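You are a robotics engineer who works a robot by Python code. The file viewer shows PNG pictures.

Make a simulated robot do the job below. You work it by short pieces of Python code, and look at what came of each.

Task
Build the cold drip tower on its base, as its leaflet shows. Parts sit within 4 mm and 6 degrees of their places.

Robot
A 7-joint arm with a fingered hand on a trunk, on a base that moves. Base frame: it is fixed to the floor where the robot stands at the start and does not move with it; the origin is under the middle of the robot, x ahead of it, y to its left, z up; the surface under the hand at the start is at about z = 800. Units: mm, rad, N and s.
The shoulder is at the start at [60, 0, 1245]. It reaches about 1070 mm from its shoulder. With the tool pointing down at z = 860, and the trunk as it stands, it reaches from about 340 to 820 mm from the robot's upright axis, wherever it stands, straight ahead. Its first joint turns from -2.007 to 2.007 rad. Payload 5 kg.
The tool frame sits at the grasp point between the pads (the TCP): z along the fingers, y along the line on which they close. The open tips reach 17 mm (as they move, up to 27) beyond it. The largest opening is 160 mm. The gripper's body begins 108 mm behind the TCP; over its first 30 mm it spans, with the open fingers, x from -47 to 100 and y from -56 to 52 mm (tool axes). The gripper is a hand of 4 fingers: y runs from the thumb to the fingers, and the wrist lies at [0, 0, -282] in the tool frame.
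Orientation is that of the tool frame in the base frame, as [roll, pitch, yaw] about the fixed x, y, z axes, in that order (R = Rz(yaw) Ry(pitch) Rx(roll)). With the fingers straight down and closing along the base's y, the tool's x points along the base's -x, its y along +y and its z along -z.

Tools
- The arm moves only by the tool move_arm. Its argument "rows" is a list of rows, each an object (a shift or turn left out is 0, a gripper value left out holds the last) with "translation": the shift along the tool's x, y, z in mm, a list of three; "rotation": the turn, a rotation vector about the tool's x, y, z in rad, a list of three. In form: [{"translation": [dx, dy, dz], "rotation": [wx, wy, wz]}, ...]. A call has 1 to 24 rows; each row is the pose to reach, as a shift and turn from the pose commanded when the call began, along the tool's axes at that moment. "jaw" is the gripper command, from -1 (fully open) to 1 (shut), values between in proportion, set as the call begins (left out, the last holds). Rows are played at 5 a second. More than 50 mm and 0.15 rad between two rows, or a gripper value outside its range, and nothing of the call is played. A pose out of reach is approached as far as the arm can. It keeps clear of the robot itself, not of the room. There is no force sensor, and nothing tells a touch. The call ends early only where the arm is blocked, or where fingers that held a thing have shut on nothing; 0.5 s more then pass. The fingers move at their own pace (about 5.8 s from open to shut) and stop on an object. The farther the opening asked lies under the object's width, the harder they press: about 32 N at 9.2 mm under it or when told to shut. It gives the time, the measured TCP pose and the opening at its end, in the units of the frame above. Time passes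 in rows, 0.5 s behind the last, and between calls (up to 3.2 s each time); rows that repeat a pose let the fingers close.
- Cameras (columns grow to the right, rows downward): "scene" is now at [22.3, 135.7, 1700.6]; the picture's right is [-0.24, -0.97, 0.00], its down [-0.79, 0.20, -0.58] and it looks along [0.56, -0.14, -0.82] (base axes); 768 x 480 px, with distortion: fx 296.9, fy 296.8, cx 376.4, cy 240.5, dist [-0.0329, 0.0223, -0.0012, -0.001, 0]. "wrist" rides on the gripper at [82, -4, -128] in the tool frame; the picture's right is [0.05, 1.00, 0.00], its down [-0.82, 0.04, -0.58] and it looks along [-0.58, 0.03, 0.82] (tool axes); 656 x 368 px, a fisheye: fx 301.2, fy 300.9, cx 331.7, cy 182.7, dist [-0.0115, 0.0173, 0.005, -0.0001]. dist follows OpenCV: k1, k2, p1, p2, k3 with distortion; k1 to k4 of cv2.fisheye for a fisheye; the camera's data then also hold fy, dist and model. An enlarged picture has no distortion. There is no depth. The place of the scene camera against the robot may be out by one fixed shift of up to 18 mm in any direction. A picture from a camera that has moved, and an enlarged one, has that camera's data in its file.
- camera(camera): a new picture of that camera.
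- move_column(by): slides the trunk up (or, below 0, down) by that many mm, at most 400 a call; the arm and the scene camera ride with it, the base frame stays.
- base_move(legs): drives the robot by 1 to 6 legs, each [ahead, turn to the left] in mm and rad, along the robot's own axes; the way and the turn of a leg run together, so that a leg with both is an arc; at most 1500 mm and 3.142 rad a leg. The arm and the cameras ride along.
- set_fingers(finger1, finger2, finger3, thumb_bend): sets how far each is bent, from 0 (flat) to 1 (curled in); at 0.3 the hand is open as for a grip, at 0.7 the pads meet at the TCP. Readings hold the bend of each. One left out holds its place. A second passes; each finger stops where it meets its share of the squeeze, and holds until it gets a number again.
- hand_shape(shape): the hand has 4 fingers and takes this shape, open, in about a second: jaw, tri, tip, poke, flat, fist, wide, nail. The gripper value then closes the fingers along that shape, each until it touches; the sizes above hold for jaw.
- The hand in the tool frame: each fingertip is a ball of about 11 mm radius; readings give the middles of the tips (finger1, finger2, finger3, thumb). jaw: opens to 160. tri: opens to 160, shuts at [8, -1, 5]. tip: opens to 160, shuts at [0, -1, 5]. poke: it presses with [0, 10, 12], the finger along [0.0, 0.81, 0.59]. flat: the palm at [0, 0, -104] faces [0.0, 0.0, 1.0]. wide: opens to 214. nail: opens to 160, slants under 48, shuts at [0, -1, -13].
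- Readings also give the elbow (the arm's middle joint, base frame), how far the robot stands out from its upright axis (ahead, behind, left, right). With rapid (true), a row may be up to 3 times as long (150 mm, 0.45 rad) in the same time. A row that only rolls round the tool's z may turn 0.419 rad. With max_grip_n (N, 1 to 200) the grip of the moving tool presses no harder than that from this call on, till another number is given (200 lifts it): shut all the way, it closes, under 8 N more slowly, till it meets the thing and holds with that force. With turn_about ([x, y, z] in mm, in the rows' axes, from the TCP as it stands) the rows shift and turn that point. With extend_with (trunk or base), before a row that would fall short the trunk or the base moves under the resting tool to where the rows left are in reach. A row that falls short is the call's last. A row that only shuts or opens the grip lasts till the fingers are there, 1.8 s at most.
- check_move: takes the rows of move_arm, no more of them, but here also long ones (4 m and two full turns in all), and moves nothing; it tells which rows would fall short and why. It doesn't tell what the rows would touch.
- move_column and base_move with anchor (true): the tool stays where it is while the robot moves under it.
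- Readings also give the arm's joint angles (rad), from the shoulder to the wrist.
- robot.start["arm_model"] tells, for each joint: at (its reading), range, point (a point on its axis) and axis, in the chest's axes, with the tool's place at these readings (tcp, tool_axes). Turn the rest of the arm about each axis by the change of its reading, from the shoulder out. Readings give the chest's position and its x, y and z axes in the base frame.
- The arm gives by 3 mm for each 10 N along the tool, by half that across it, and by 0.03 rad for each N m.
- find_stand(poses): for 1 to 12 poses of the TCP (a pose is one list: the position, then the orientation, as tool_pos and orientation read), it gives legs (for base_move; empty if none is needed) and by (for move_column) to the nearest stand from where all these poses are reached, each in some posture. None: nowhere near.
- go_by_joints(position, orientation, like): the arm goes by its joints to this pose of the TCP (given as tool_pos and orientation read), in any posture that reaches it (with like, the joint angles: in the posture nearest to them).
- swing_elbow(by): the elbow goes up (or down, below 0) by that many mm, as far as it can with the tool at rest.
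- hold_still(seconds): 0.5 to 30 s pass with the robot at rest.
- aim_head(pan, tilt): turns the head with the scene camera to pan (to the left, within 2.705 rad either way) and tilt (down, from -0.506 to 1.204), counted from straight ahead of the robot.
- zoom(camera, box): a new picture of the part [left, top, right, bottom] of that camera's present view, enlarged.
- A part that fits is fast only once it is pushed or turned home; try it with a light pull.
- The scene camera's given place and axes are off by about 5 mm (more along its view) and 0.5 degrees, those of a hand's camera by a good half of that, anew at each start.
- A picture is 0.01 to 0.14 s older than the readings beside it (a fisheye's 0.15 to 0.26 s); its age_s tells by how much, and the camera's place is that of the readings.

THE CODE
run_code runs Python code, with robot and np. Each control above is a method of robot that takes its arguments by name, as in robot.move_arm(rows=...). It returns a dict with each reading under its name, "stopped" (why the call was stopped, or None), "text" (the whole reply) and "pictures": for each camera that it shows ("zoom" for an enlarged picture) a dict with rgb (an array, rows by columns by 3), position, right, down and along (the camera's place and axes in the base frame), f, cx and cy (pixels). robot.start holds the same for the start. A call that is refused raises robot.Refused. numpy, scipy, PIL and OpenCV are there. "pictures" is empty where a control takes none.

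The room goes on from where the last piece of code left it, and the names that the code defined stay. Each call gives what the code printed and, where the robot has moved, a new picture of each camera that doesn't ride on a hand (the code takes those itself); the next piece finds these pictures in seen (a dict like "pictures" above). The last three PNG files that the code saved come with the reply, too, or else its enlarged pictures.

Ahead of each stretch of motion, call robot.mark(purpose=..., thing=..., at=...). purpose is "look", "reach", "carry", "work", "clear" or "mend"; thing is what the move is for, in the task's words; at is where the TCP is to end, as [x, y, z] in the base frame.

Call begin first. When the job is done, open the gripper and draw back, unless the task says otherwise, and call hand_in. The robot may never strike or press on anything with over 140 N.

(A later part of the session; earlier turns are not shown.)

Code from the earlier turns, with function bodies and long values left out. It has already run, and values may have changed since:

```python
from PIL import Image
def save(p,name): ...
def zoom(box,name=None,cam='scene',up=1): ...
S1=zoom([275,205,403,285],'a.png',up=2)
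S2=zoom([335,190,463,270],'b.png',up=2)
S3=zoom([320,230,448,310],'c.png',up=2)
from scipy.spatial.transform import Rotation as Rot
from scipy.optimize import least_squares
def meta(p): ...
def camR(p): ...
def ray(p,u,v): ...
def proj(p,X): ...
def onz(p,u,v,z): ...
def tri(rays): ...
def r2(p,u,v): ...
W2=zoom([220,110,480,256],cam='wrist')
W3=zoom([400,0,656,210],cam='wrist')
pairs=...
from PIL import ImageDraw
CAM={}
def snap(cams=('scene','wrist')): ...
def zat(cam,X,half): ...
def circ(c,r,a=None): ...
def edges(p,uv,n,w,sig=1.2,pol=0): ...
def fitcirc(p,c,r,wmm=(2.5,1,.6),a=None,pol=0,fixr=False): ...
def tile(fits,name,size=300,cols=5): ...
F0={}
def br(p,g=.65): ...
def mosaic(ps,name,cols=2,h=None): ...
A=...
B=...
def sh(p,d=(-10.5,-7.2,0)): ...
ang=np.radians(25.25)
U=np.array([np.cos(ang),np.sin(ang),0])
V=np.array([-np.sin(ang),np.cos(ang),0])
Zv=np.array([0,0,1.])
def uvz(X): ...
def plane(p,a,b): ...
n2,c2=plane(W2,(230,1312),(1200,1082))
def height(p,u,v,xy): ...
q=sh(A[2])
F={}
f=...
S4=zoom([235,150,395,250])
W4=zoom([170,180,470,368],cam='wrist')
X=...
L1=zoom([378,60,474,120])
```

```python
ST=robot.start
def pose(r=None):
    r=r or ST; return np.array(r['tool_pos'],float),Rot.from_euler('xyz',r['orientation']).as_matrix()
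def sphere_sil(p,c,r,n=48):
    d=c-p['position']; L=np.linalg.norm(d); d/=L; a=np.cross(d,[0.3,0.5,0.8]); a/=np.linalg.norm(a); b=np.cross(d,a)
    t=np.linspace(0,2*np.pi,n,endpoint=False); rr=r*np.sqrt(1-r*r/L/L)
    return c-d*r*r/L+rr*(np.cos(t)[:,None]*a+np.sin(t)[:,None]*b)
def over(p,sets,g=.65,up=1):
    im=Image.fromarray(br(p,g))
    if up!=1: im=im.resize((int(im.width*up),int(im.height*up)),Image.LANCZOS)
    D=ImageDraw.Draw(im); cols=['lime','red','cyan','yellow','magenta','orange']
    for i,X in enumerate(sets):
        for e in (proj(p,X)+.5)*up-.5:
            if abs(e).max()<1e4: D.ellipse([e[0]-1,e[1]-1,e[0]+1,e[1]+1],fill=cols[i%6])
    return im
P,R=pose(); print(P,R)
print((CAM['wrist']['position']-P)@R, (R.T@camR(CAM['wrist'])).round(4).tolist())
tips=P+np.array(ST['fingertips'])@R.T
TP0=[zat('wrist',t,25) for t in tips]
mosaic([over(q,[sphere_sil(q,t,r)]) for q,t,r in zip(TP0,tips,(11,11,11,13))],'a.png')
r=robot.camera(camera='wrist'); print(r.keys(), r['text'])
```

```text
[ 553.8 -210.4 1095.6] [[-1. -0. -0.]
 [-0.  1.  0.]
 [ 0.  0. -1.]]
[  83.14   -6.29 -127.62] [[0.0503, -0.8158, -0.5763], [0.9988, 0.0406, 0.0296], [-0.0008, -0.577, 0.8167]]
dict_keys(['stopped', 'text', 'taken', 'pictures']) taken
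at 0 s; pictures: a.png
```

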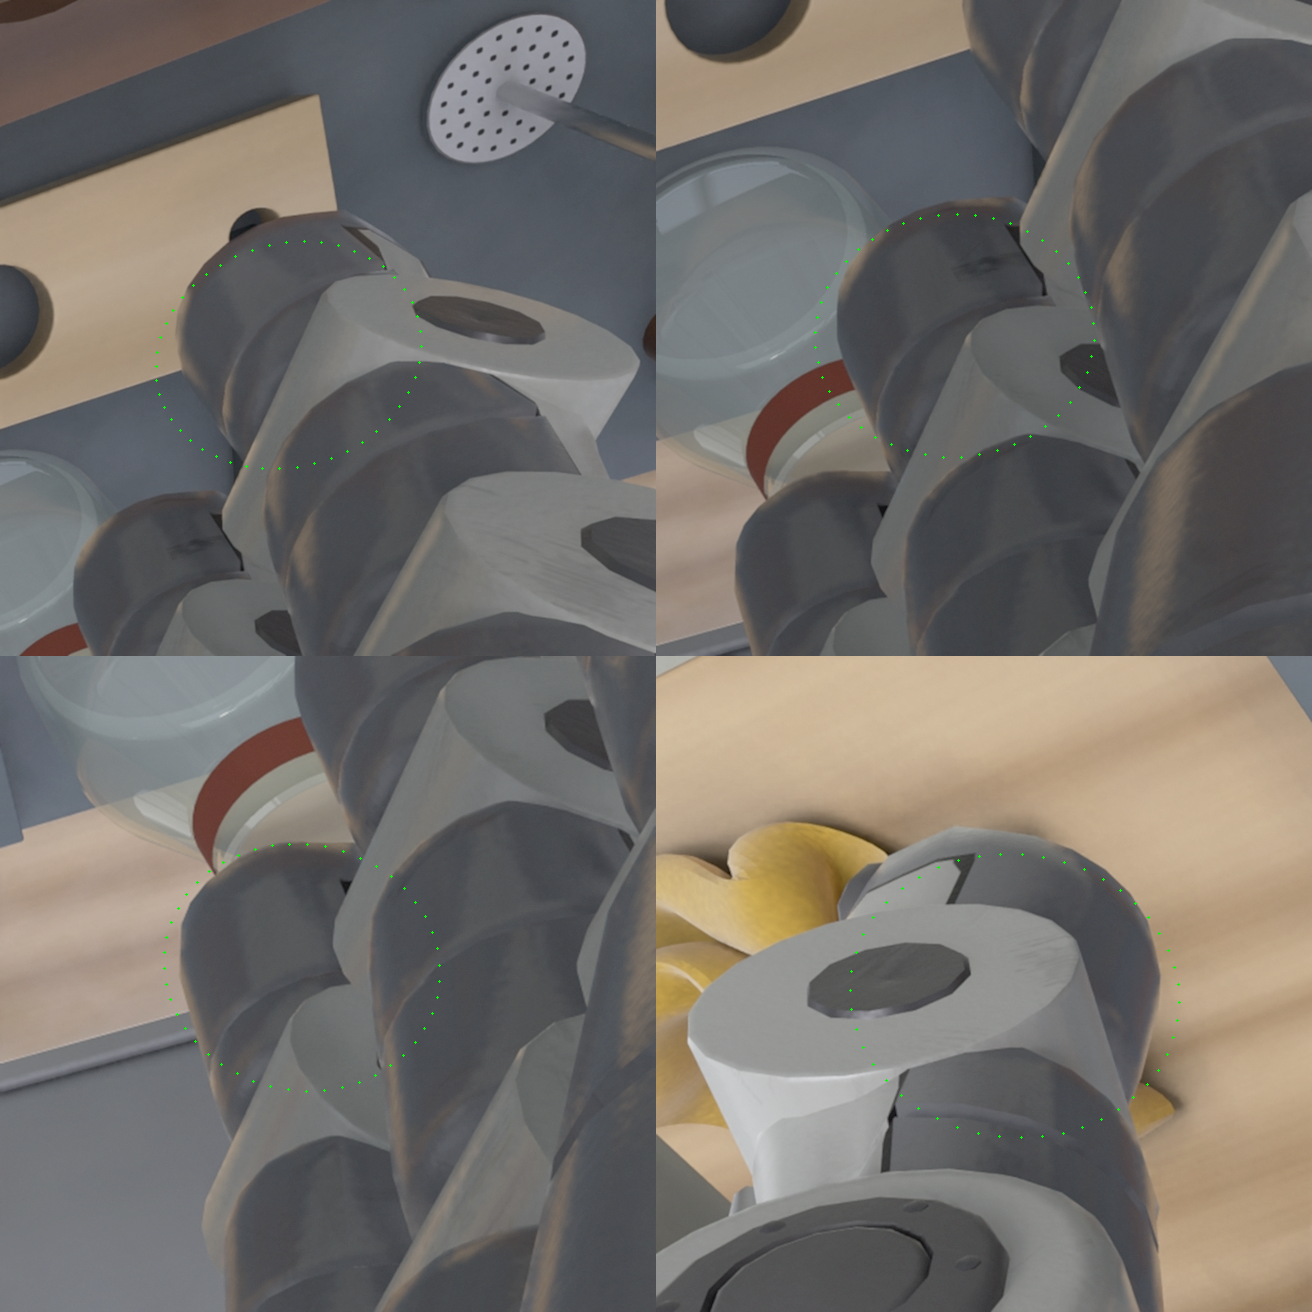

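```python
from scipy.spatial.transform import Slerp
from scipy.ndimage import gaussian_filter1d
def Rt(head,tilt=0,roll=0):
    h=np.radians(head); x=np.array([np.cos(h),np.sin(h),0]); z=-Zv; R=np.c_[x,np.cross(z,x),z]
    return Rot.from_rotvec(x*np.radians(roll)).as_matrix()@R@Rot.from_rotvec([0,-np.radians(tilt),0]).as_matrix()
CMD=[pose()[0],Rt(180)]
LOG=[]
def jawv(w): return float(np.clip(1-w/80,-1,1))
def plan(wps,vmax=40,acc=14,blend=25,wmax=.13,start=None):
    P0,R0=start or CMD; Ps=[P0]; Rs=[R0]
    for w in wps:
        Ps.append(np.array(w[0],float)); Rs.append(w[1] if w[1] is not None else Rs[-1])
    rs=Rot.from_matrix(np.array(Rs)); Ps=np.array(Ps)
    seg=[max(np.linalg.norm(Ps[i+1]-Ps[i]),(rs[i].inv()*rs[i+1]).magnitude()*vmax/wmax,1e-3) for i in range(len(wps))]
    s=np.r_[0,np.cumsum(seg)]; L=s[-1]; N=600; g=np.linspace(0,L,N)
    X=np.stack([np.interp(g,s,Ps[:,k]) for k in range(3)],1); Q=Slerp(s,rs)(np.clip(g,0,L)).as_quat()
    for i in range(1,N):
        if Q[i]@Q[i-1]<0: Q[i]*=-1
    if len(wps)>1 and blend>0:
        def sm(Y):
            Yp=np.r_[2*Y[0]-Y[:0:-1],Y,2*Y[-1]-Y[-2::-1]]; return gaussian_filter1d(Yp,blend/2/L*N,axis=0,truncate=2.5)[N-1:2*N-1]
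        X=sm(X); Q=sm(Q)
    n=1
    while True:
        k=np.arange(n); v=np.minimum(vmax,np.minimum(acc*(k+.6),acc*(n-k-.4)))
        if v.sum()>=L: break
        n+=1
    t=np.cumsum(v)/v.sum()*L; out=[]
    for ti in t:
        out.append((np.array([np.interp(ti,g,X[:,k]) for k in range(3)]),Rot.from_quat([np.interp(ti,g,Q[:,k]) for k in range(4)]).as_matrix()))
    out[-1]=(Ps[-1],Rs[-1]); return out
def torows(ps,start=None):
    P0,R0=start or CMD
    return [{'translation':((p-P0)@R0).tolist(),'rotation':Rot.from_matrix(R0.T@R).as_rotvec().tolist()} for p,R in ps]
def upd(r,quiet=False):
    global ST; ST=r; P,R=pose(r); LOG.append((r['clock'],CMD[0].copy(),CMD[1].copy(),P,R,r['grip_width'],r['fingertips'],r['shape'],r['joint angles']))
    if not quiet: print('t',r['clock'],'stop',r['stopped'],'P',P,'err',P-CMD[0],'rot(deg)',np.degrees(Rot.from_matrix(R@CMD[1].T).as_rotvec()),'grip',r['grip_width'],'\n   tips',r['fingertips'],'q',r['joint angles'],'chest',r['chest position'])
    return r
def play(ps,w=None,**kw):
    while ps:
        n=len(ps) if len(ps)<=24 else min(24,(len(ps)+1)//2); a=dict(kw)
        if w is not None: a['jaw']=jawv(w)
        r=robot.move_arm(rows=torows(ps[:n]),**a); CMD[0],CMD[1]=ps[n-1]; ps=ps[n:]; upd(r)
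        if r['stopped']:
            print(r['text']); CMD[0],CMD[1]=pose(r); raise RuntimeError('stopped')
    return r
def go(wps,w=None,hold=0,vmax=40,acc=14,blend=25,**kw):
    ps=plan(wps,vmax,acc,blend); return play(ps+[ps[-1]]*hold,w,**kw)
def chk(wps):
    print(robot.check_move(rows=torows([(np.array(p,float),R) for p,R in wps]))['text'])
def mark(p,t,at): robot.mark(purpose=p,thing=t,at=[float(a) for a in at])
Rc=Rt(205,18); G=np.array([699,-1,905.])-Rc[:,2]*12; PRE=G-Rc[:,2]*75
print(len(plan([(PRE,Rc)])))
chk([(PRE,Rc),(G,Rc),(G+[0,0,60],Rc),([497,-61,980],Rc),([497,-61,925],Rc)])
chk([([560,220,1100],Rt(205,15)),([588,238,1010],Rt(205,15)),([530,-120,1100],Rt(205,15)),([530,-120,1035],Rt(205,15))])
chk([([500,-60,1150],Rt(115)),([500,-60,1330],Rt(115)),([500,-60,1400],Rt(115))])
```

```text
10
every row is in reach
fingertips at the last pose, as now bent (base frame): [[435.0, 10.0, 908.0], [461.0, 22.0, 918.0], [487.0, 34.0, 927.0], [537.0, -143.0, 920.0]]
every row is in reach
fingertips at the last pose, as now bent (base frame): [[467.0, -49.0, 1020.0], [494.0, -37.0, 1028.0], [520.0, -25.0, 1035.0], [570.0, -202.0, 1030.0]]
every row is in reach
fingertips at the last pose, as now bent (base frame): [[569.0, 6.0, 1392.0], [581.0, -21.0, 1392.0], [594.0, -49.0, 1392.0], [417.0, -98.0, 1395.0]]
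at 0 s; pictures: scene
```

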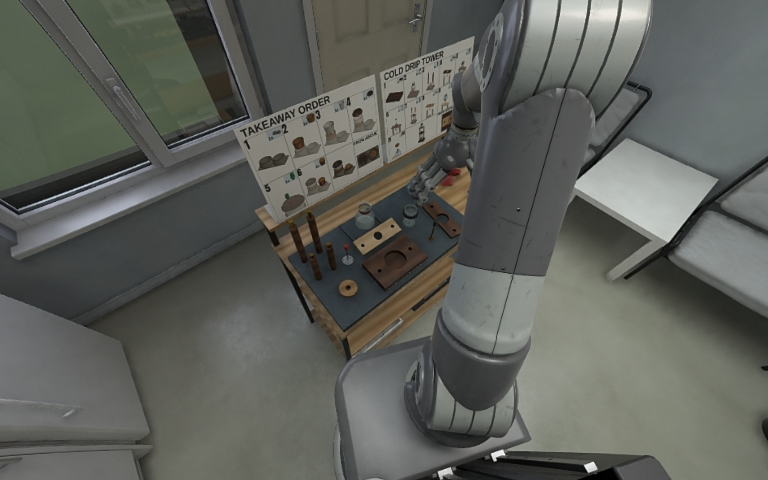

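```python
VIEWS=[]
def record(fits,cam):
    P,R=pose(); VIEWS.append(dict(cam=cam,P=P,R=R,pos=np.array(CAM[cam]['position']),Rc=camR(CAM[cam]),t=ST['clock'],obs={k:(f['d'],f['r']) for k,f in fits.items()}))
for cam in ('scene','wrist'): record({k[1]:f for k,f in F0.items() if k[0]==cam and not k[1].startswith('light')},cam)
mark('reach','carafe',G)
upd(robot.hand_shape(shape='tip'))
go([(PRE-Rc[:,2]*45,Rc),(PRE,Rc)],w=72)
snap(); P,R=pose(); print((CAM['wrist']['position']-P)@R, (R.T@camR(CAM['wrist'])).round(4).tolist(), meta(CAM['scene']))
mosaic([CAM['wrist']],'a.png',cols=1,h=736)
```

```text
t 0.9 stop None P [ 553.8 -210.4 1095.6] err [0. 0. 0.] rot(deg) [0.03 0.06 0.09] grip 159.9 
   tips [[30.0, 121.9, -12.6], [-0.4, 89.9, 7.3], [-29.5, 121.9, -13.0], [-0.6, -93.0, 3.6]] q [0.365, 0.433, -0.047, 1.78, -0.269, 1.087, -2.286] chest [0.9, -0.2, 1246.1]
t 3.4 stop None P [675.6 -11.8 987.7] err [ 0.97  0.56 -0.04] rot(deg) [-0.08  0.1  -0.11] grip 71.7 
   tips [[29.8, 124.6, -14.6], [-0.3, 46.4, 6.8], [-29.6, 124.5, -14.6], [-0.2, -48.6, 3.6]] q [0.262, 0.639, 0.216, 1.827, -0.047, 0.485, -2.299] chest [0.8, -0.2, 1246.1]
[  82.16   -5.33 -128.52] [[0.0517, -0.8157, -0.5761], [0.9987, 0.0412, 0.0312], [-0.0017, -0.5769, 0.8169]] {'position': array([  22.2,  135.7, 1700.6]), 'right': array([-0.24, -0.97,  0.  ]), 'down': array([-0.79,  0.2 , -0.58]), 'along': array([ 0.56, -0.14, -0.82]), 'f': 296.9, 'cx': 376.4, 'cy': 240.5, 'fy': 296.8, 'dist': array([-0.03,  0.02, -0.  , -0.  ,  0.  ]), 'model': 'radial', 'age_s': 0.033}
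at 3 s; pictures: scene, a.png
```

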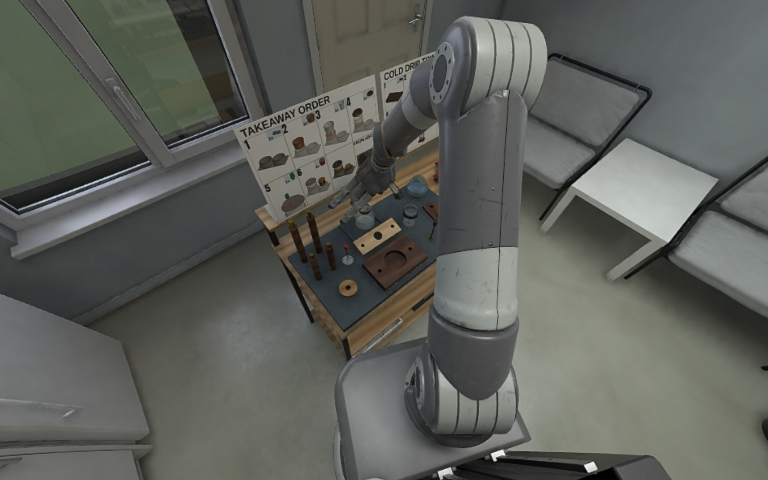

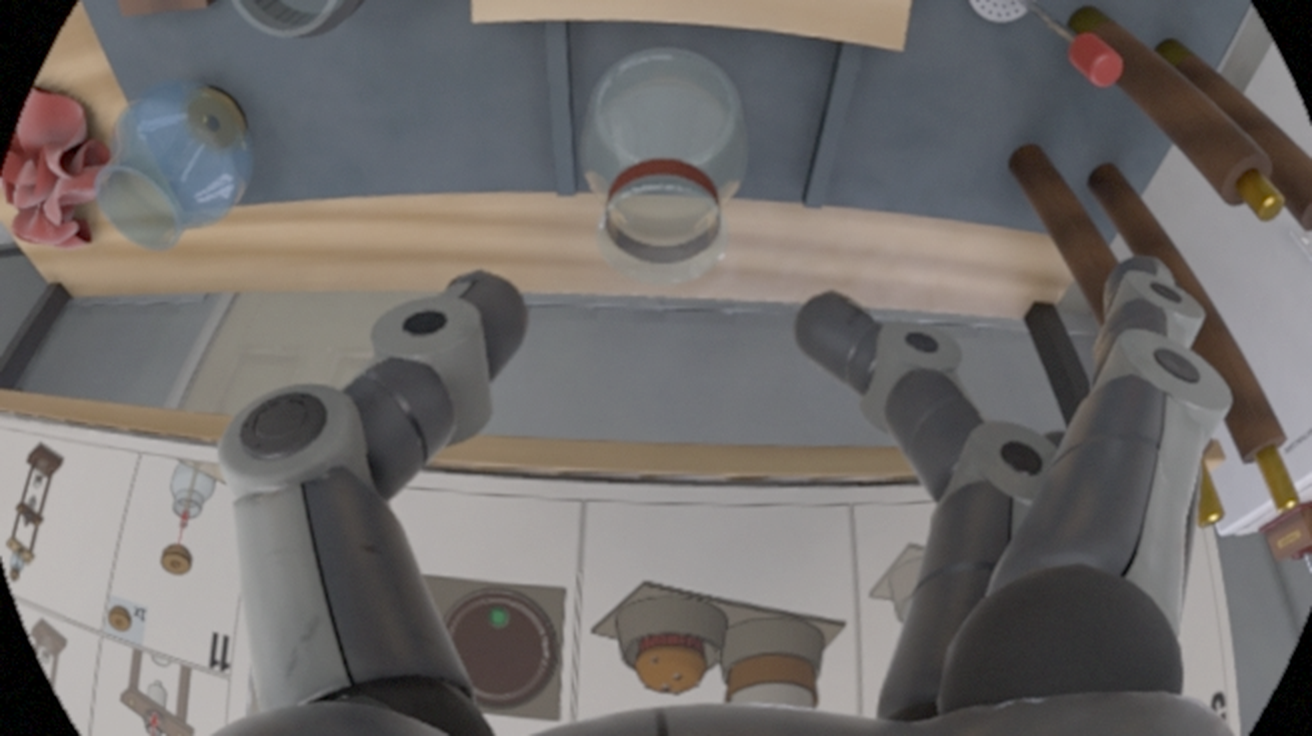

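```python
A1=[zat('wrist',[699,-1,890],60),zat('wrist',[790,-235,870],65),zat('wrist',[560,130,880],90),zat('wrist',[600,210,1030],60)]
mosaic(A1,'a.png')
A2=[zoom([200,0,480,110],cam='wrist'),zat('scene',[795,-230,870],50)]
mosaic(A2[:1],'b.png',cols=1,h=1312); mosaic(A2[1:],'c.png',cols=1)
```

```text
at 3 s; pictures: a.png, b.png, c.png
```

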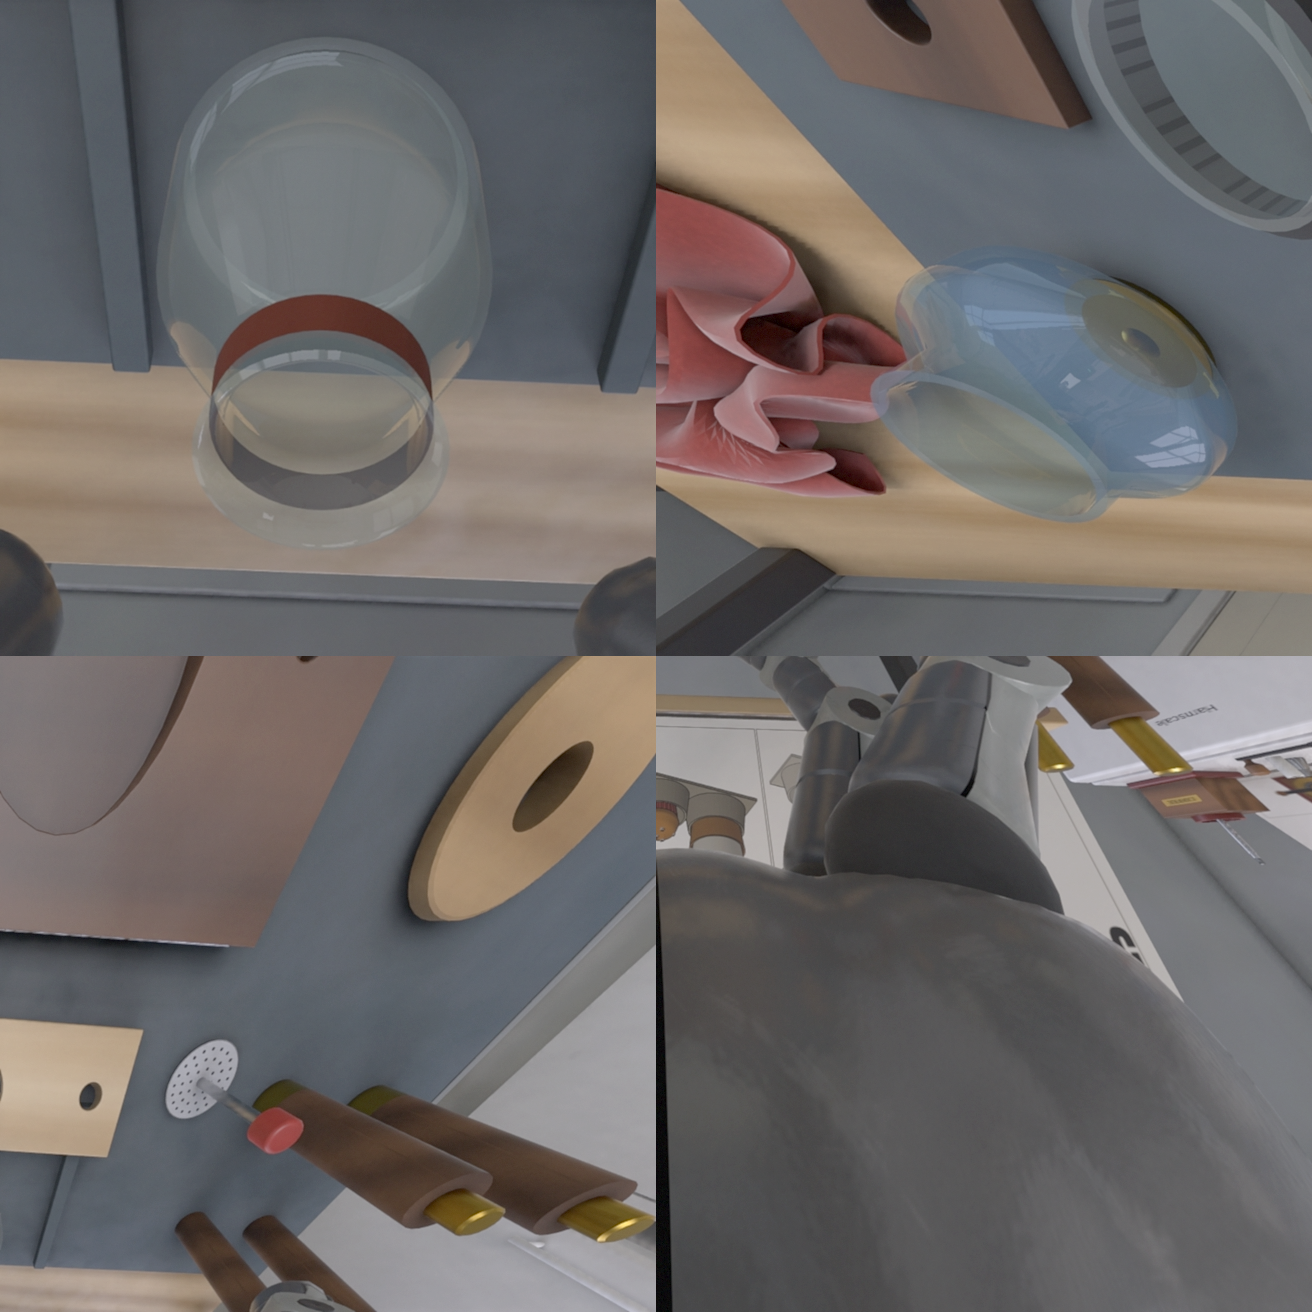

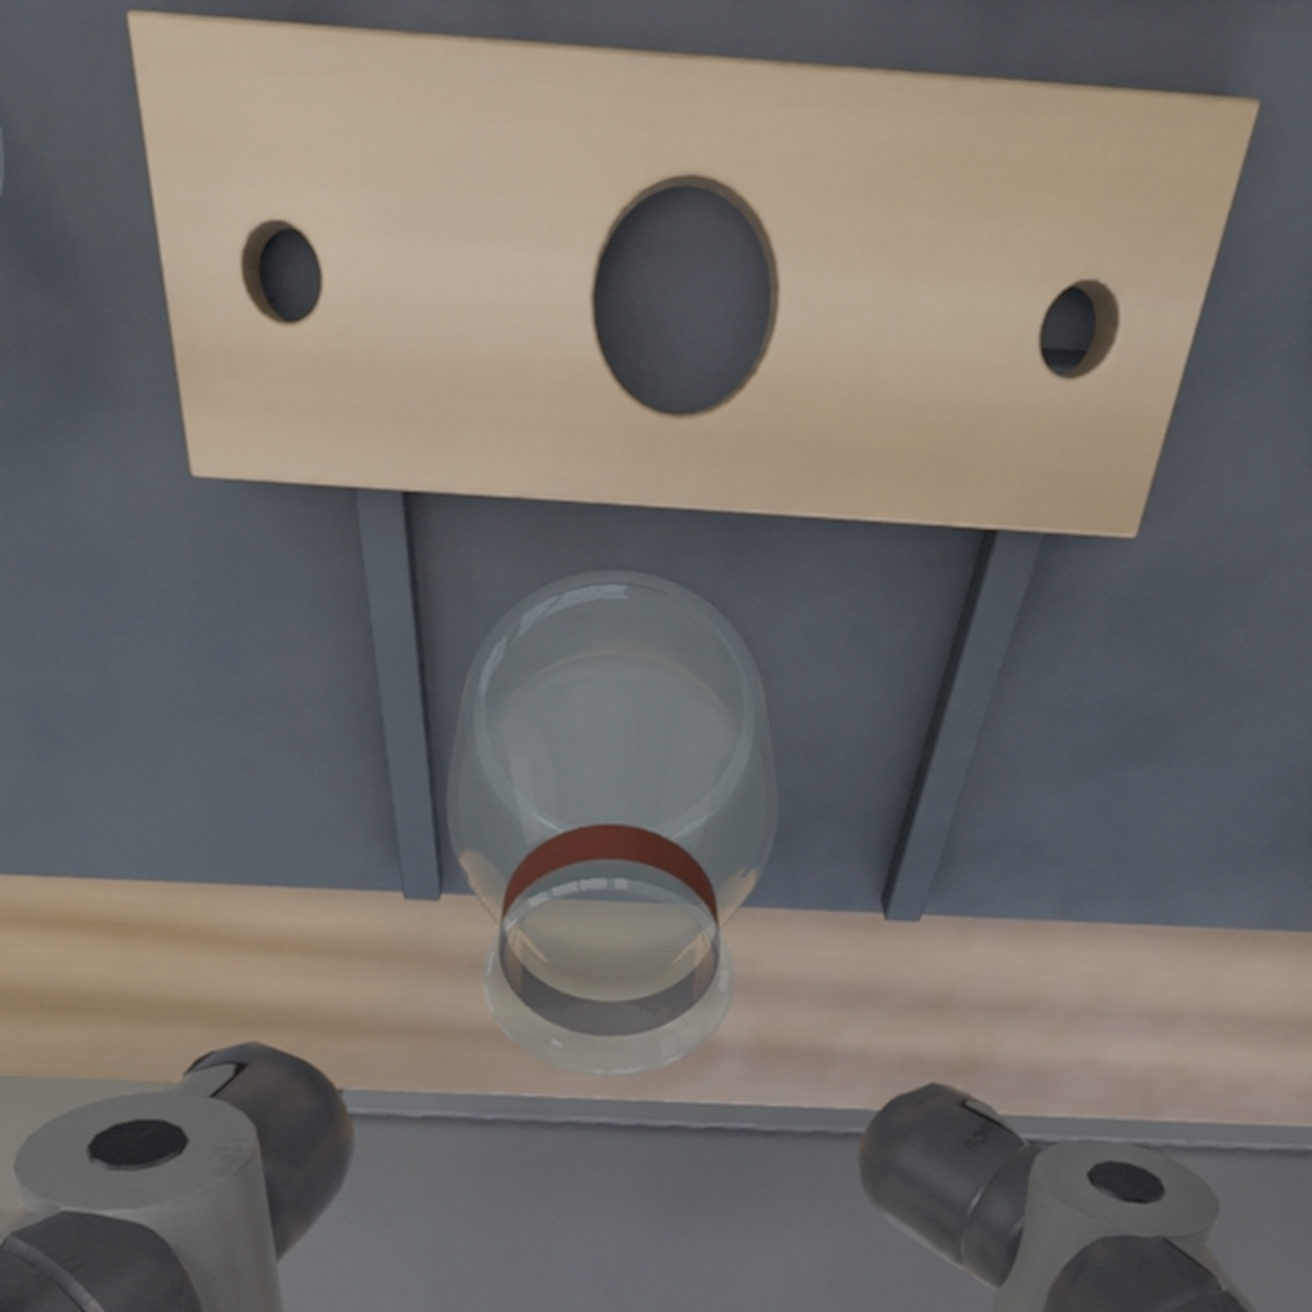

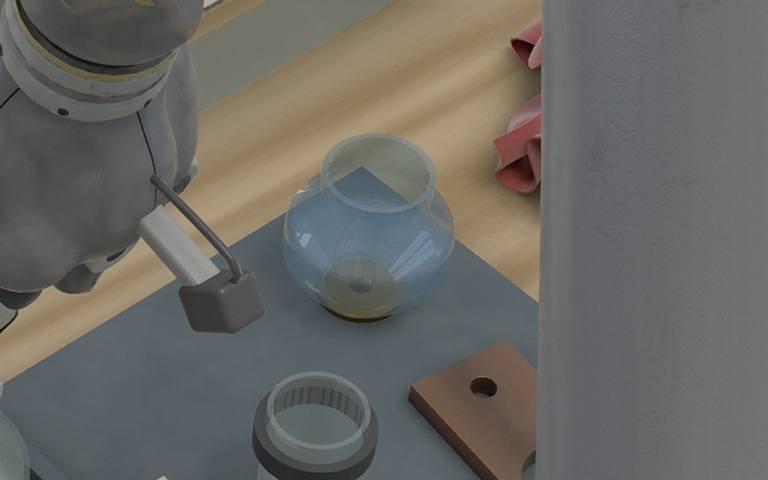

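```python
def cd(p,u,v,s=2):
    u=(u+.5)/s-.5; v=(v+.5)/s-.5; return np.array([(u-p['cx'])/p['f'],(v-p['cy'])/p['f'],1.])
F1={}
F1['filter foot']=fitcirc(zat('wrist',[552,92,830],30),onz(A1[2],202,1079-656,830),18.6)
F1['lid']=fitcirc(A1[2],onz(A1[2],553,787-656,844),8.4)
F1['band lo']=fitcirc(A1[0],onz(A1[0],322,388,900),21.5,a=np.radians(np.linspace(135,275,40)),wmm=(1.5,.8,.5))
F1['band hi']=fitcirc(A1[0],onz(A1[0],322,426,910),21.5,wmm=(1.5,.8,.5))
F1['rim']=fitcirc(A1[0],onz(A1[0],321,455,920),24.3,wmm=(1.,.6,.4))
for k,f in F1.items(): print(k,f['c'],f['r'],f['res'])
record({k:F1[k] for k in ('filter foot','lid','band hi')},'wrist')
F1['s band hi']=f=fitcirc(A[2],onz(A[2],371.5,646-480,910),21.5,wmm=(1.5,.8,.5)); print(f['c'],f['r']); VIEWS[0]['obs']['band hi']=(f['d'],f['r'])
tile(F1,'a.png',cols=3,size=400)
man={'l nR':[(S2,794,474),(W2,846,347),(A2[0],128,13)],'l fR':[(S2,677,330),(W2,903,527),(A2[0],193,475)],'l nL':[(S2,337,779),(W3,473,1007),(A2[0],1259,101)],
'l fL':[(S2,219,620),None,(A2[0],1138,536)],'l hR':[(S2,687,433.5),(W2,939,415),(A2[0],282,272)],'l hL':[(S2,332,663),None,(A2[0],1079,329)],
'short1':[(S1,642,465),(W3,874,1049),(A1[2],483,1221-656,1)],'short2':[(S1,436,592),(W3,1044,996),(A1[2],626,1229-656,1)],'filter top':[(S3,313,188),(W3,648,1042),(A1[2],283,1136-656,1)],
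'd fR':[(S2,1192,127),(W2,290,623),(A1[1],840-656,78,1)],'d fL':[(S2,1047,197),(W2,453,590),(A1[1],1068-656,127,1)],
'b fL':[(S3,501,397),(W3,540,941),(A1[2],255,947-656,1)],'globe top':[(A2[1],379,173,1),(B[3],976-656,1113-656,1),(A1[1],992-656,446,1)],
'leaf1':[(S4,1424,156),(W4,988,632),None],'leaf2':[(S4,1467,132),(W4,938,644),None],'leaf3':[(S4,1386,74),(W4,1058,734),None]}
for k in ('long1','long2','valve top','basket top','base c near R','base c near L','base c far R'): man[k]=pairs[k]+[None]
for k,v in man.items():
    for i,a in enumerate(v):
        if a: VIEWS[i]['obs'][k]=(cd(*a),None)
T0=np.array([82.3,-4.8,-128.]); R0c=Rot.from_matrix(np.array([[0.051,-0.8157,-0.5762],[0.9987,0.0409,0.0304],[-0.0012,-0.577,0.8168]])).as_matrix()
rv=lambda w:Rot.from_rotvec(w).as_matrix()
CAL=dict(w=np.zeros(6),s=np.r_[-10.5,-7.2,0,0,0,0]); LM={}
def campose(v,w,s,e=np.zeros(6)):
    if v['cam']=='scene': return v['pos']+s[:3]+e[:3], rv(e[3:])@v['Rc']@rv(s[3:])
    Rc_=Rot.from_matrix([v['Rc'],v['R']@R0c]).mean().as_matrix(); pc=(v['pos']+v['P']+v['R']@T0)/2; Rt_=Rc_@R0c.T
    return pc+Rt_@w[:3]+e[:3], rv(e[3:])@Rc_@rv(w[3:])
SAMEZ=[('baseR','baseL'),('baseR','baseC'),('baseR','b fL'),('baseR','base c near R'),('baseR','base c near L'),('baseR','base c far R'),('dark near','dark far'),('dark near','dark C'),('long1','long2'),('short1','short2')]
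def BA(show=True):
    names=[k for k in dict.fromkeys(k for v in VIEWS for k in v['obs']) if sum(k in v['obs'] for v in VIEWS)>1]; ix={k:i for i,k in enumerate(names)}
    base=[campose(v,np.zeros(6),np.zeros(6)) for v in VIEWS]
    X0=[]
    for k in names:
        rs=[]
        for v in VIEWS:
            if k in v['obs']: o,R=campose(v,CAL['w'],CAL['s']); d=R@v['obs'][k][0]; rs.append((o,d/np.linalg.norm(d)))
        X0.append(tri(rs)[0])
    nv=len(VIEWS); ob=[]
    for v in VIEWS:
        ks=[k for k in v['obs'] if k in ix]; D=np.array([v['obs'][k][0] for k in ks]).reshape(-1,3); D/=np.linalg.norm(D,axis=1)[:,None]
        sg=np.array([(.0004 if v['obs'][k][1] else .001)*(.5 if v['cam']=='scene' else 1) for k in ks]); ob.append((ks,[ix[k] for k in ks],D,sg))
    def res(x,det=False):
        w,s=x[:6],x[6:12]; E=x[12:12+6*nv].reshape(-1,6); X=x[12+6*nv:].reshape(-1,3); out=[w[:3]/2.,w[3:]/.004,s[:3]/12,s[3:]/.007]
        Rw,Rs=rv(w[3:]),rv(s[3:]); RE=Rot.from_rotvec(E[:,3:]).as_matrix()
        for j,(v,e,(ks,ii,D,sg),(o,R)) in enumerate(zip(VIEWS,E,ob,base)):
            if v['cam']=='scene': o=o+s[:3]+e[:3]; R=RE[j]@R@Rs; out+=[e[:3]/.1,e[3:]/.0001]
            else: o=o+R@R0c.T@w[:3]+e[:3]; R=RE[j]@R@Rw; out+=[e[:3]/.4,e[3:]/.001]
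            c=(X[ii]-o)@R; L=np.linalg.norm(c,axis=1); r=(c/L[:,None]-D)
            if det: print(j,v['cam'],e[:3],np.degrees(e[3:]),{k:round(float(a),1) for k,a in zip(ks,np.linalg.norm(r,axis=1)*L) if a>.35})
            r=r/sg[:,None]; n=np.linalg.norm(r,axis=1)[:,None]; out.append((r/np.sqrt(np.sqrt(1+(n/1.5)**2))).ravel())
        out.append(np.array([(X[ix[a],2]-X[ix[b],2])/.2 for a,b in SAMEZ if a in ix and b in ix]))
        return np.concatenate(out)
    x0=np.r_[CAL['w'],CAL['s'],np.zeros(6*nv),np.ravel(X0)]; sc=np.r_[np.tile([1,1,1,.002,.002,.002],2+nv),np.ones(3*len(names))]
    f=least_squares(res,x0,x_scale=sc); x=f.x; sd=np.sqrt(np.diag(np.linalg.inv(f.jac.T@f.jac)))
    CAL['w'],CAL['s']=x[:6],x[6:12]; LM.update({k:x[12+6*nv:].reshape(-1,3)[i] for k,i in ix.items()})
    for j,v in enumerate(VIEWS): v['e']=x[12+6*j:18+6*j]
    print('wrist',x[:3],np.degrees(x[3:6]),'sd',sd[:3],np.degrees(sd[3:6])); print('scene',x[6:9],np.degrees(x[9:12]),'sd',sd[6:9]); res(x,True)
    if show:
        for k in names: print(' ',k,LM[k],uvz(LM[k])[:2])
BA()
```

```text
filter foot [554.84  89.55 830.  ] 18.53608495280883 0.05502870338793997
lid [445.62 109.77 844.  ] 8.2169094402623 0.057465698933302
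band lo [698.96  -2.01 900.  ] 21.46318798000217 0.010207407256601186
band hi [699.59  -1.69 910.  ] 21.633866728346444 0.0255909776802401
rim [698.94  -2.03 920.  ] 24.0074121153946 0.0483335451471838
[710.85   5.35 910.  ] 21.653941221257114
wrist [-3.38  0.19  0.03] [-0.05 -0.12  0.16] sd [1.4  1.72 1.84] [0.15 0.14 0.15]
scene [-6.3   8.91 -5.5 ] [ 0.3   0.78 -0.05] sd [2.98 2.96 2.85]
0 scene [-0.  0. -0.] [-0. -0. -0.] {'l fL': 0.4, 'filter top': 0.4, 'd fR': 0.4, 'd fL': 1.3, 'b fL': 0.8, 'globe top': 0.6, 'leaf1': 0.4, 'basket top': 0.8, 'base c near R': 0.7, 'base c near L': 0.9}
1 wrist [ 0.09 -0.18 -0.15] [-0.04 -0.01 -0.04] {'l nL': 2.2, 'short1': 0.9, 'short2': 0.9, 'filter top': 0.9, 'd fL': 0.8, 'base c near L': 0.7}
2 wrist [-0.08  0.17  0.16] [0.02 0.02 0.04] {'globe top': 1.3}
  baseR [ 534.87 -119.82  850.91] [ 432.65 -336.53]
  baseL [476.75   4.25 851.  ] [ 433.01 -199.52]
  dark near [ 581.83 -308.63  835.12] [ 394.59 -527.33]
  dark far [ 712.69 -269.13  835.15] [ 529.79 -547.43]
  valve foot [ 573.94 -214.95  825.72] [ 427.41 -439.23]
  lid [446.89 115.21 841.52] [453.34 -86.42]
  filter foot [557.71  94.89 826.5 ] [ 544.9  -152.08]
  baseC [505.82 -57.74 850.85] [ 432.86 -267.99]
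  dark C [ 647.22 -288.82  835.14] [ 462.18 -537.3 ]
  band hi [702.43   0.13 911.04] [ 635.37 -299.52]
  l nR [ 632.54 -120.41  835.23] [ 520.74 -378.73]
  l fR [683.82 -96.91 851.46] [ 577.14 -379.35]
  l nL [559.19  40.19 835.36] [ 522.9  -202.18]
  l fL [609.97  63.43 853.01] [ 578.75 -202.82]
  l hR [649.8  -90.78 842.98] [ 548.99 -359.29]
  l hL [592.91  33.6  843.92] [ 550.59 -222.53]
  short1 [541.55 147.85 964.45] [552.87 -97.28]
  short2 [516.51 202.31 964.39] [553.46 -37.34]
  filter top [557.45  94.34 912.79] [ 544.43 -152.46]
  d fR [ 739.75 -291.48  835.09] [ 544.74 -579.19]
  d fL [ 723.99 -236.39  833.41] [ 553.99 -522.63]
  b fL [519.29  54.48 850.91] [ 492.91 -172.24]
  globe top [ 797.55 -236.22  905.26] [ 620.59 -553.86]
  leaf1 [813.42 -97.07 988.02] [ 694.3  -434.78]
  leaf2 [ 819.78 -115.49  989.82] [ 692.19 -454.14]
  leaf3 [ 813.11  -81.38 1028.43] [ 700.7  -420.45]
  long1 [ 619.75  184.04 1035.95] [639.04 -97.9 ]
  long2 [ 593.94  238.74 1035.96] [639.03 -37.43]
  valve top [ 574.5  -215.15  925.09] [ 427.83 -439.66]
  basket top [ 663.85 -160.97  900.69] [ 531.75 -428.77]
  base c near R [ 491.82 -169.9   850.87] [ 372.35 -363.46]
  base c near L [411.16   3.79 850.93] [ 373.49 -171.96]
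  base c far R [ 600.62 -118.35  850.92] [ 492.75 -363.25]
at 3 s; pictures: a.png
```

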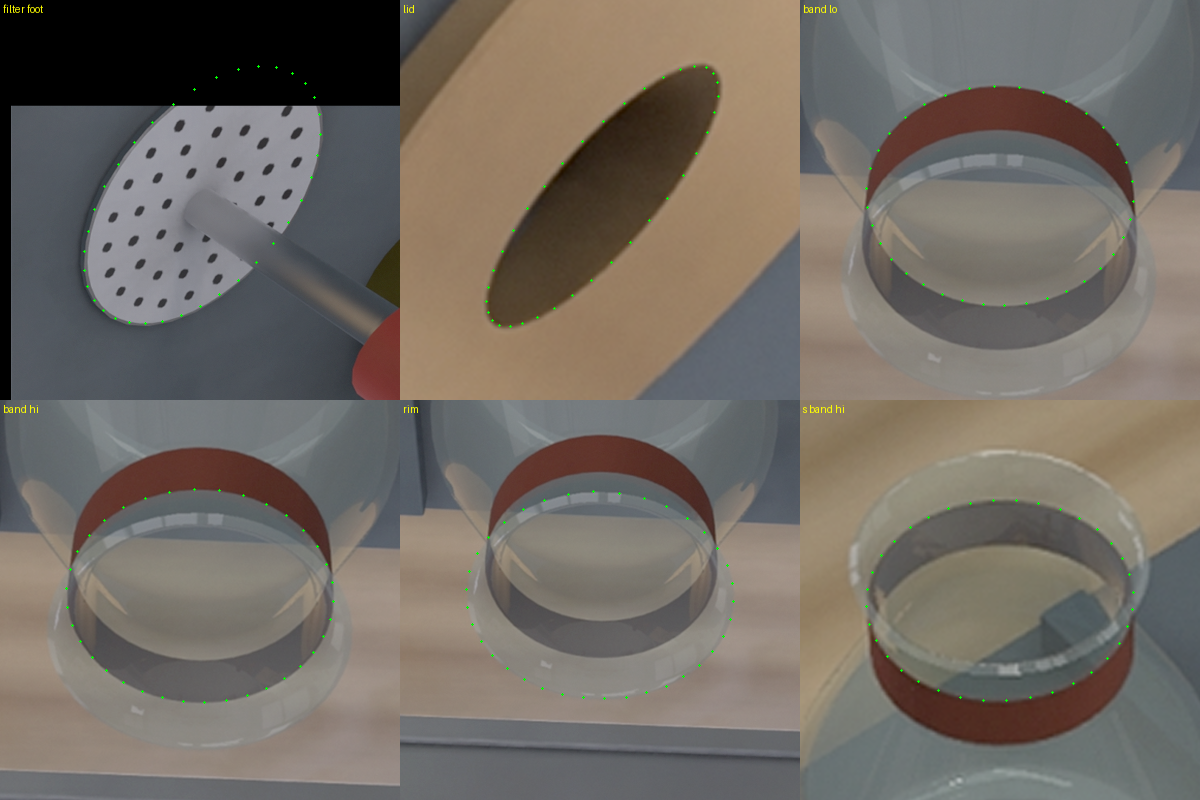

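```python
P,R=pose(); tips=P+np.array(ST['fingertips'])@R.T
def toolcam(p,w=None):
    w=CAL['w'] if w is None else np.array(w,float); q=dict(p); Rr=R0c@rv(w[3:]); q.update(position=T0+w[:3],right=Rr[:,0],down=Rr[:,1],along=Rr[:,2]); return q
TP1=[zat('wrist',P+R@np.array([0,54,-4]),28),zat('wrist',P+R@np.array([0,-54,-6]),28)]
ft=np.array(ST['fingertips'])
mosaic([over(toolcam(q,np.zeros(6)),[sphere_sil(toolcam(q,np.zeros(6)),t,r)],up=1.2) for q,t,r in zip(TP1,ft[[1,3]],(11,13))],'a.png')
SP1=[zat('scene',tips[1],30),zat('scene',tips[3],30),zat('scene',tips[0],30)]
def cal(p,e=np.zeros(6)):
    cam='scene' if np.linalg.norm(p['position']-CAM['scene']['position'])<5 else 'wrist'; P,R=pose()
    o,Rr=campose(dict(cam=cam,P=P,R=R,pos=np.array(p['position']),Rc=camR(p)),CAL['w'],CAL['s'],e); q=dict(p); q.update(position=o,right=Rr[:,0],down=Rr[:,1],along=Rr[:,2]); return q
mosaic([over(cal(q),[sphere_sil(cal(q),t,r) for t,r in zip(tips,(11,11,11,13))]) for q in SP1],'b.png')
```

```text
at 3 s; pictures: a.png, b.png
```

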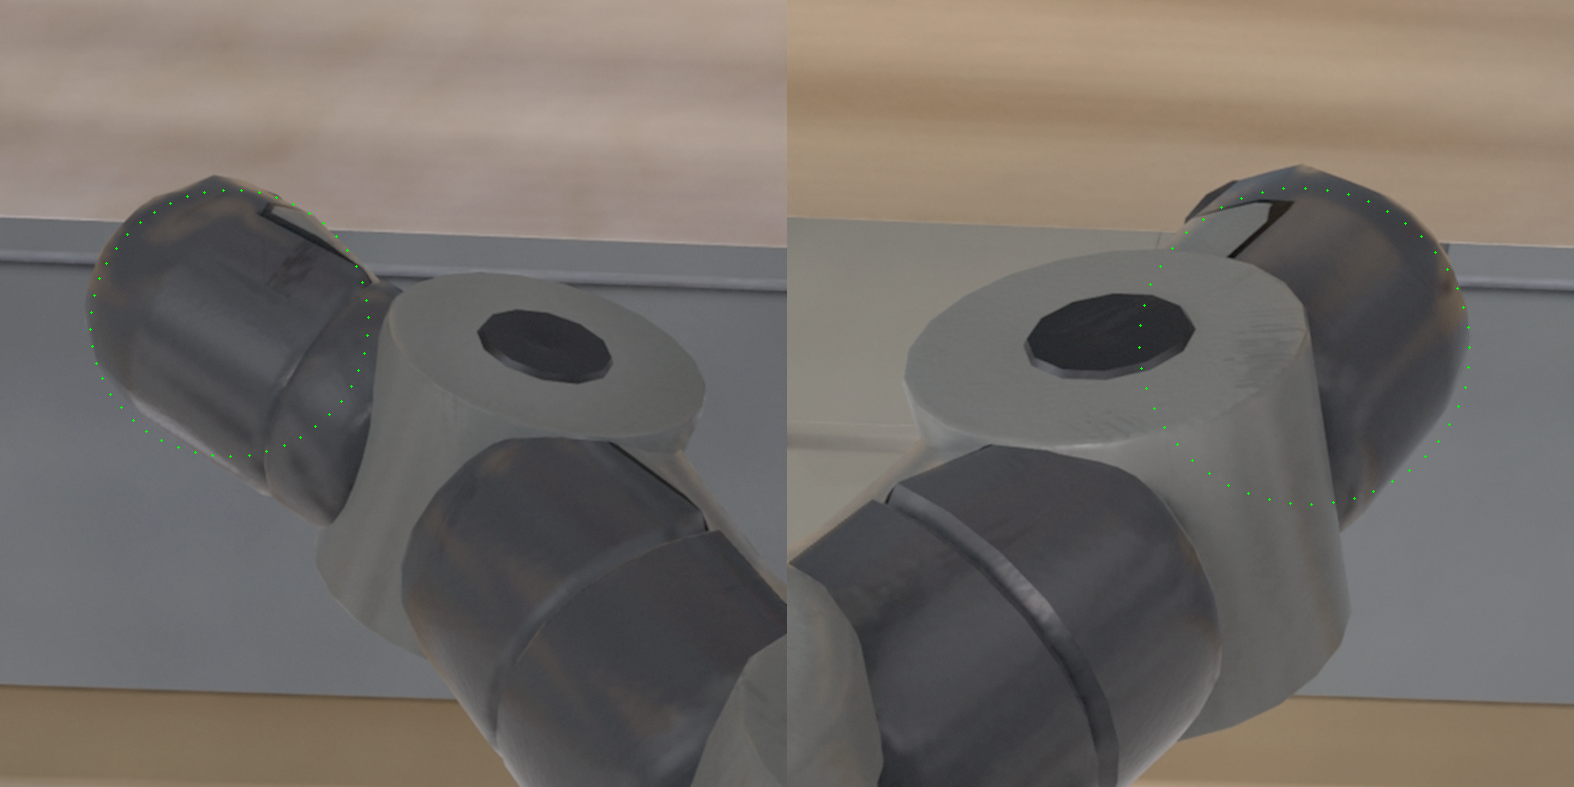

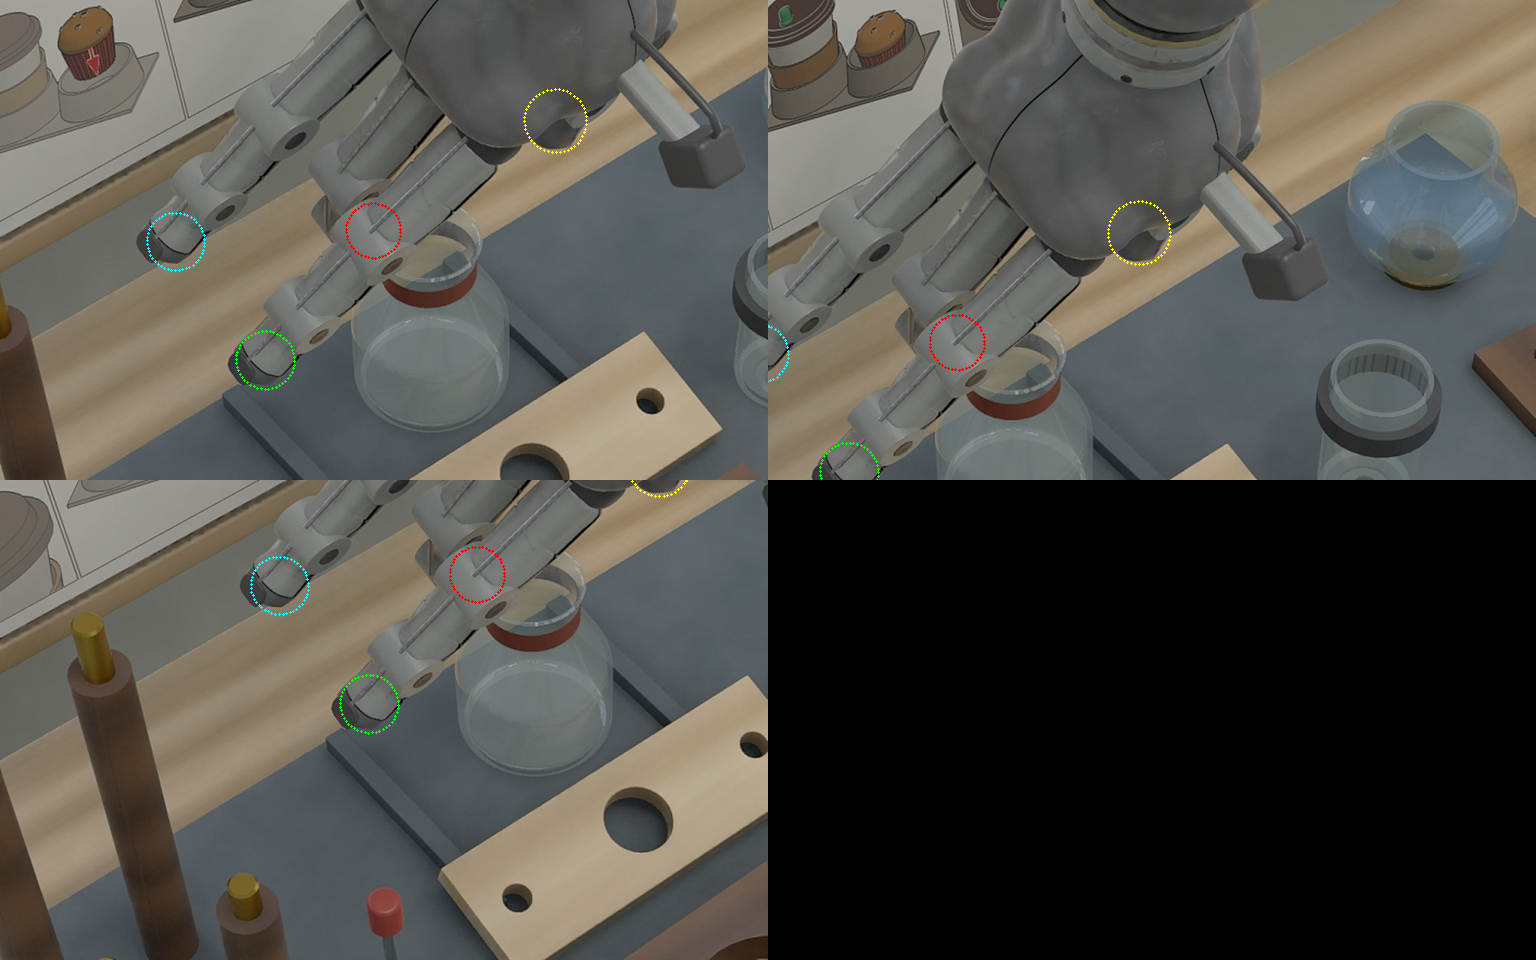

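```python
import inspect
TIPW=[]; TIPS=[]
for q,t,s in zip(TP1,ft[[1,3]],((-4,-8),(-3,-10))):
    uv=proj(toolcam(q,np.zeros(6)),t)[0]+np.array(s)/1.2; t=t.copy(); t[0]=0; TIPW.append((t,cd(q,*uv,1),.4))
TIPS=[(tips[0],cd(SP1[0],262,359,1),.8),(tips[2],cd(SP1[0],172,238,1),.8)]
def extra(w,s):
    out=[]
    for t,d,sg in TIPW:
        c=(t-T0-w[:3])@(R0c@rv(w[3:])); out.append((c-d/np.linalg.norm(d)*np.linalg.norm(c))/sg)
    o,R=campose(VIEWS[0],w,s)
    for t,d,sg in TIPS:
        c=(t-o)@R; out.append((c-d/np.linalg.norm(d)*np.linalg.norm(c))/sg)
    return out
def BA(show=True):
    names=[k for k in dict.fromkeys(k for v in VIEWS for k in v['obs']) if sum(k in v['obs'] for v in VIEWS)>1]; ix={k:i for i,k in enumerate(names)}
    base=[campose(v,np.zeros(6),np.zeros(6)) for v in VIEWS]
    X0=[]
    for k in names:
        rs=[]
        for v in VIEWS:
            if k in v['obs']: o,R=campose(v,CAL['w'],CAL['s']); d=R@v['obs'][k][0]; rs.append((o,d/np.linalg.norm(d)))
        X0.append(LM.get(k,tri(rs)[0]))
    nv=len(VIEWS); ob=[]
    for v in VIEWS:
        ks=[k for k in v['obs'] if k in ix]; D=np.array([v['obs'][k][0] for k in ks]).reshape(-1,3); D/=np.linalg.norm(D,axis=1)[:,None]
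        sg=np.array([(.0004 if v['obs'][k][1] else .0012)*(.5 if v['cam']=='scene' else 1) for k in ks]); ob.append((ks,[ix[k] for k in ks],D,sg))
    def res(x,det=False):
        w,s=x[:6],x[6:12]; E=x[12:12+6*nv].reshape(-1,6); X=x[12+6*nv:].reshape(-1,3); out=[w[:3]/2.,w[3:]/.004,s[:3]/12,s[3:]/.007]+extra(w,s)
        Rw,Rs=rv(w[3:]),rv(s[3:]); RE=Rot.from_rotvec(E[:,3:]).as_matrix()
        for j,(v,e,(ks,ii,D,sg),(o,R)) in enumerate(zip(VIEWS,E,ob,base)):
            if v['cam']=='scene': o=o+s[:3]+e[:3]; R=RE[j]@R@Rs; out+=[e[:3]/.1,e[3:]/.0001]
            else: o=o+R@R0c.T@w[:3]+e[:3]; R=RE[j]@R@Rw; out+=[e[:3]/.4,e[3:]/.001]
            c=(X[ii]-o)@R; L=np.linalg.norm(c,axis=1); r=(c/L[:,None]-D)
            if det: print(j,v['cam'],e[:3],np.degrees(e[3:]),{k:round(float(a),1) for k,a in zip(ks,np.linalg.norm(r,axis=1)*L) if a>.35})
            r=r/sg[:,None]; n=np.linalg.norm(r,axis=1)[:,None]; out.append((r/np.sqrt(np.sqrt(1+(n/1.5)**2))).ravel())
        out.append(np.array([(X[ix[a],2]-X[ix[b],2])/.2 for a,b in SAMEZ if a in ix and b in ix]))
        return np.concatenate(out)
    x0=np.r_[CAL['w'],CAL['s'],np.ravel([v.get('e',np.zeros(6)) for v in VIEWS]),np.ravel(X0)]; sc=np.r_[np.tile([1,1,1,.002,.002,.002],2+nv),np.ones(3*len(names))]
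    f=least_squares(res,x0,x_scale=sc,max_nfev=40); x=f.x; sd=np.sqrt(np.diag(np.linalg.inv(f.jac.T@f.jac)))
    CAL['w'],CAL['s']=x[:6],x[6:12]; LM.update({k:x[12+6*nv:].reshape(-1,3)[i] for k,i in ix.items()})
    for j,v in enumerate(VIEWS): v['e']=x[12+6*j:18+6*j]
    print('wrist',x[:3],np.degrees(x[3:6]),'sd',sd[:3],np.degrees(sd[3:6])); print('scene',x[6:9],np.degrees(x[9:12]),'sd',sd[6:9]); res(x,True)
    if show:
        for k in names: print(' ',k,LM[k],uvz(LM[k])[:2])
for v in VIEWS: v['obs'].pop('d fL',None)
VIEWS[1]['obs'].pop('l nL')
BA(); print(extra(CAL['w'],CAL['s']))
```

```text
wrist [-0.79  1.04 -0.19] [ 0.04 -0.27  0.2 ] sd [0.55 0.45 0.75] [0.15 0.12 0.11]
scene [-6.01  9.13 -6.03] [0.2  0.87 0.01] sd [2.57 2.5  2.3 ]
0 scene [-0.01  0.01 -0.01] [0. 0. 0.] {'filter top': 0.5, 'd fR': 0.5, 'b fL': 0.7, 'globe top': 0.6, 'leaf1': 0.5, 'basket top': 0.7, 'base c near R': 0.6, 'base c near L': 0.9}
1 wrist [ 0.22 -0.29 -0.33] [-0.06 -0.02 -0.05] {'short1': 0.8, 'short2': 0.9, 'filter top': 0.9, 'globe top': 0.5, 'long2': 0.4, 'base c near L': 0.8}
2 wrist [-0.06  0.2   0.47] [0.03 0.02 0.04] {'globe top': 1.4}
  baseR [ 532.08 -120.22  851.38] [ 429.96 -335.7 ]
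  baseL [474.36   3.66 851.46] [ 430.6  -199.04]
  dark near [ 578.78 -309.02  835.03] [ 391.66 -526.39]
  dark far [ 709.57 -269.78  835.05] [ 526.69 -546.69]
  valve foot [ 570.9  -215.3   826.08] [ 424.51 -438.26]
  lid [444.89 114.45 841.74] [451.2  -86.26]
  filter foot [555.35  93.92 826.66] [ 542.35 -151.95]
  baseC [503.23 -58.23 851.33] [ 430.3  -267.33]
  dark C [ 644.16 -289.34  835.05] [ 459.19 -536.47]
  band hi [699.53  -0.87 911.02] [ 632.33 -299.19]
  l nR [ 629.48 -121.04  835.61] [ 517.7  -377.99]
  l fR [680.71 -97.7  851.71] [ 573.99 -378.74]
  l nL [556.62  39.37 835.35] [ 520.23 -201.83]
  l fL [607.42  62.42 853.13] [ 576.01 -202.65]
  l hR [646.77 -91.51 843.29] [ 545.94 -358.66]
  l hL [590.32  32.69 844.13] [ 547.86 -222.24]
  short1 [539.52 146.85 964.26] [550.61 -97.33]
  short2 [514.68 201.2  964.21] [551.33 -37.57]
  filter top [555.17  93.38 912.82] [ 541.96 -152.36]
  d fR [ 736.09 -292.04  835.52] [ 541.19 -578.13]
  b fL [516.96  53.59 851.37] [ 490.42 -172.05]
  globe top [ 793.89 -236.88  905.46] [ 617.  -552.9]
  leaf1 [810.03 -97.97 988.02] [ 690.85 -434.14]
  leaf2 [ 816.32 -116.34  989.84] [ 688.7  -453.44]
  leaf3 [ 809.72  -82.27 1028.36] [ 697.26 -419.81]
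  long1 [ 617.7   182.87 1035.57] [636.68 -98.1 ]
  long2 [ 592.1   237.49 1035.57] [636.83 -37.78]
  valve top [ 571.49 -215.31  925.53] [ 425.04 -438.52]
  basket top [ 660.81 -161.47  900.98] [ 528.79 -427.92]
  base c near R [ 488.98 -170.07  851.35] [ 369.72 -362.41]
  base c near L [408.92   3.32 851.39] [ 371.26 -171.43]
  base c far R [ 597.67 -118.91  851.38] [ 489.84 -362.5 ]
[array([ 0.62, -1.17, -0.25]), array([-0.27,  0.31, -0.06]), array([ 0.05, -1.11, -0.07]), array([0.13, 0.04, 0.02])]
at 3 s; pictures: none, as the robot has not moved
```

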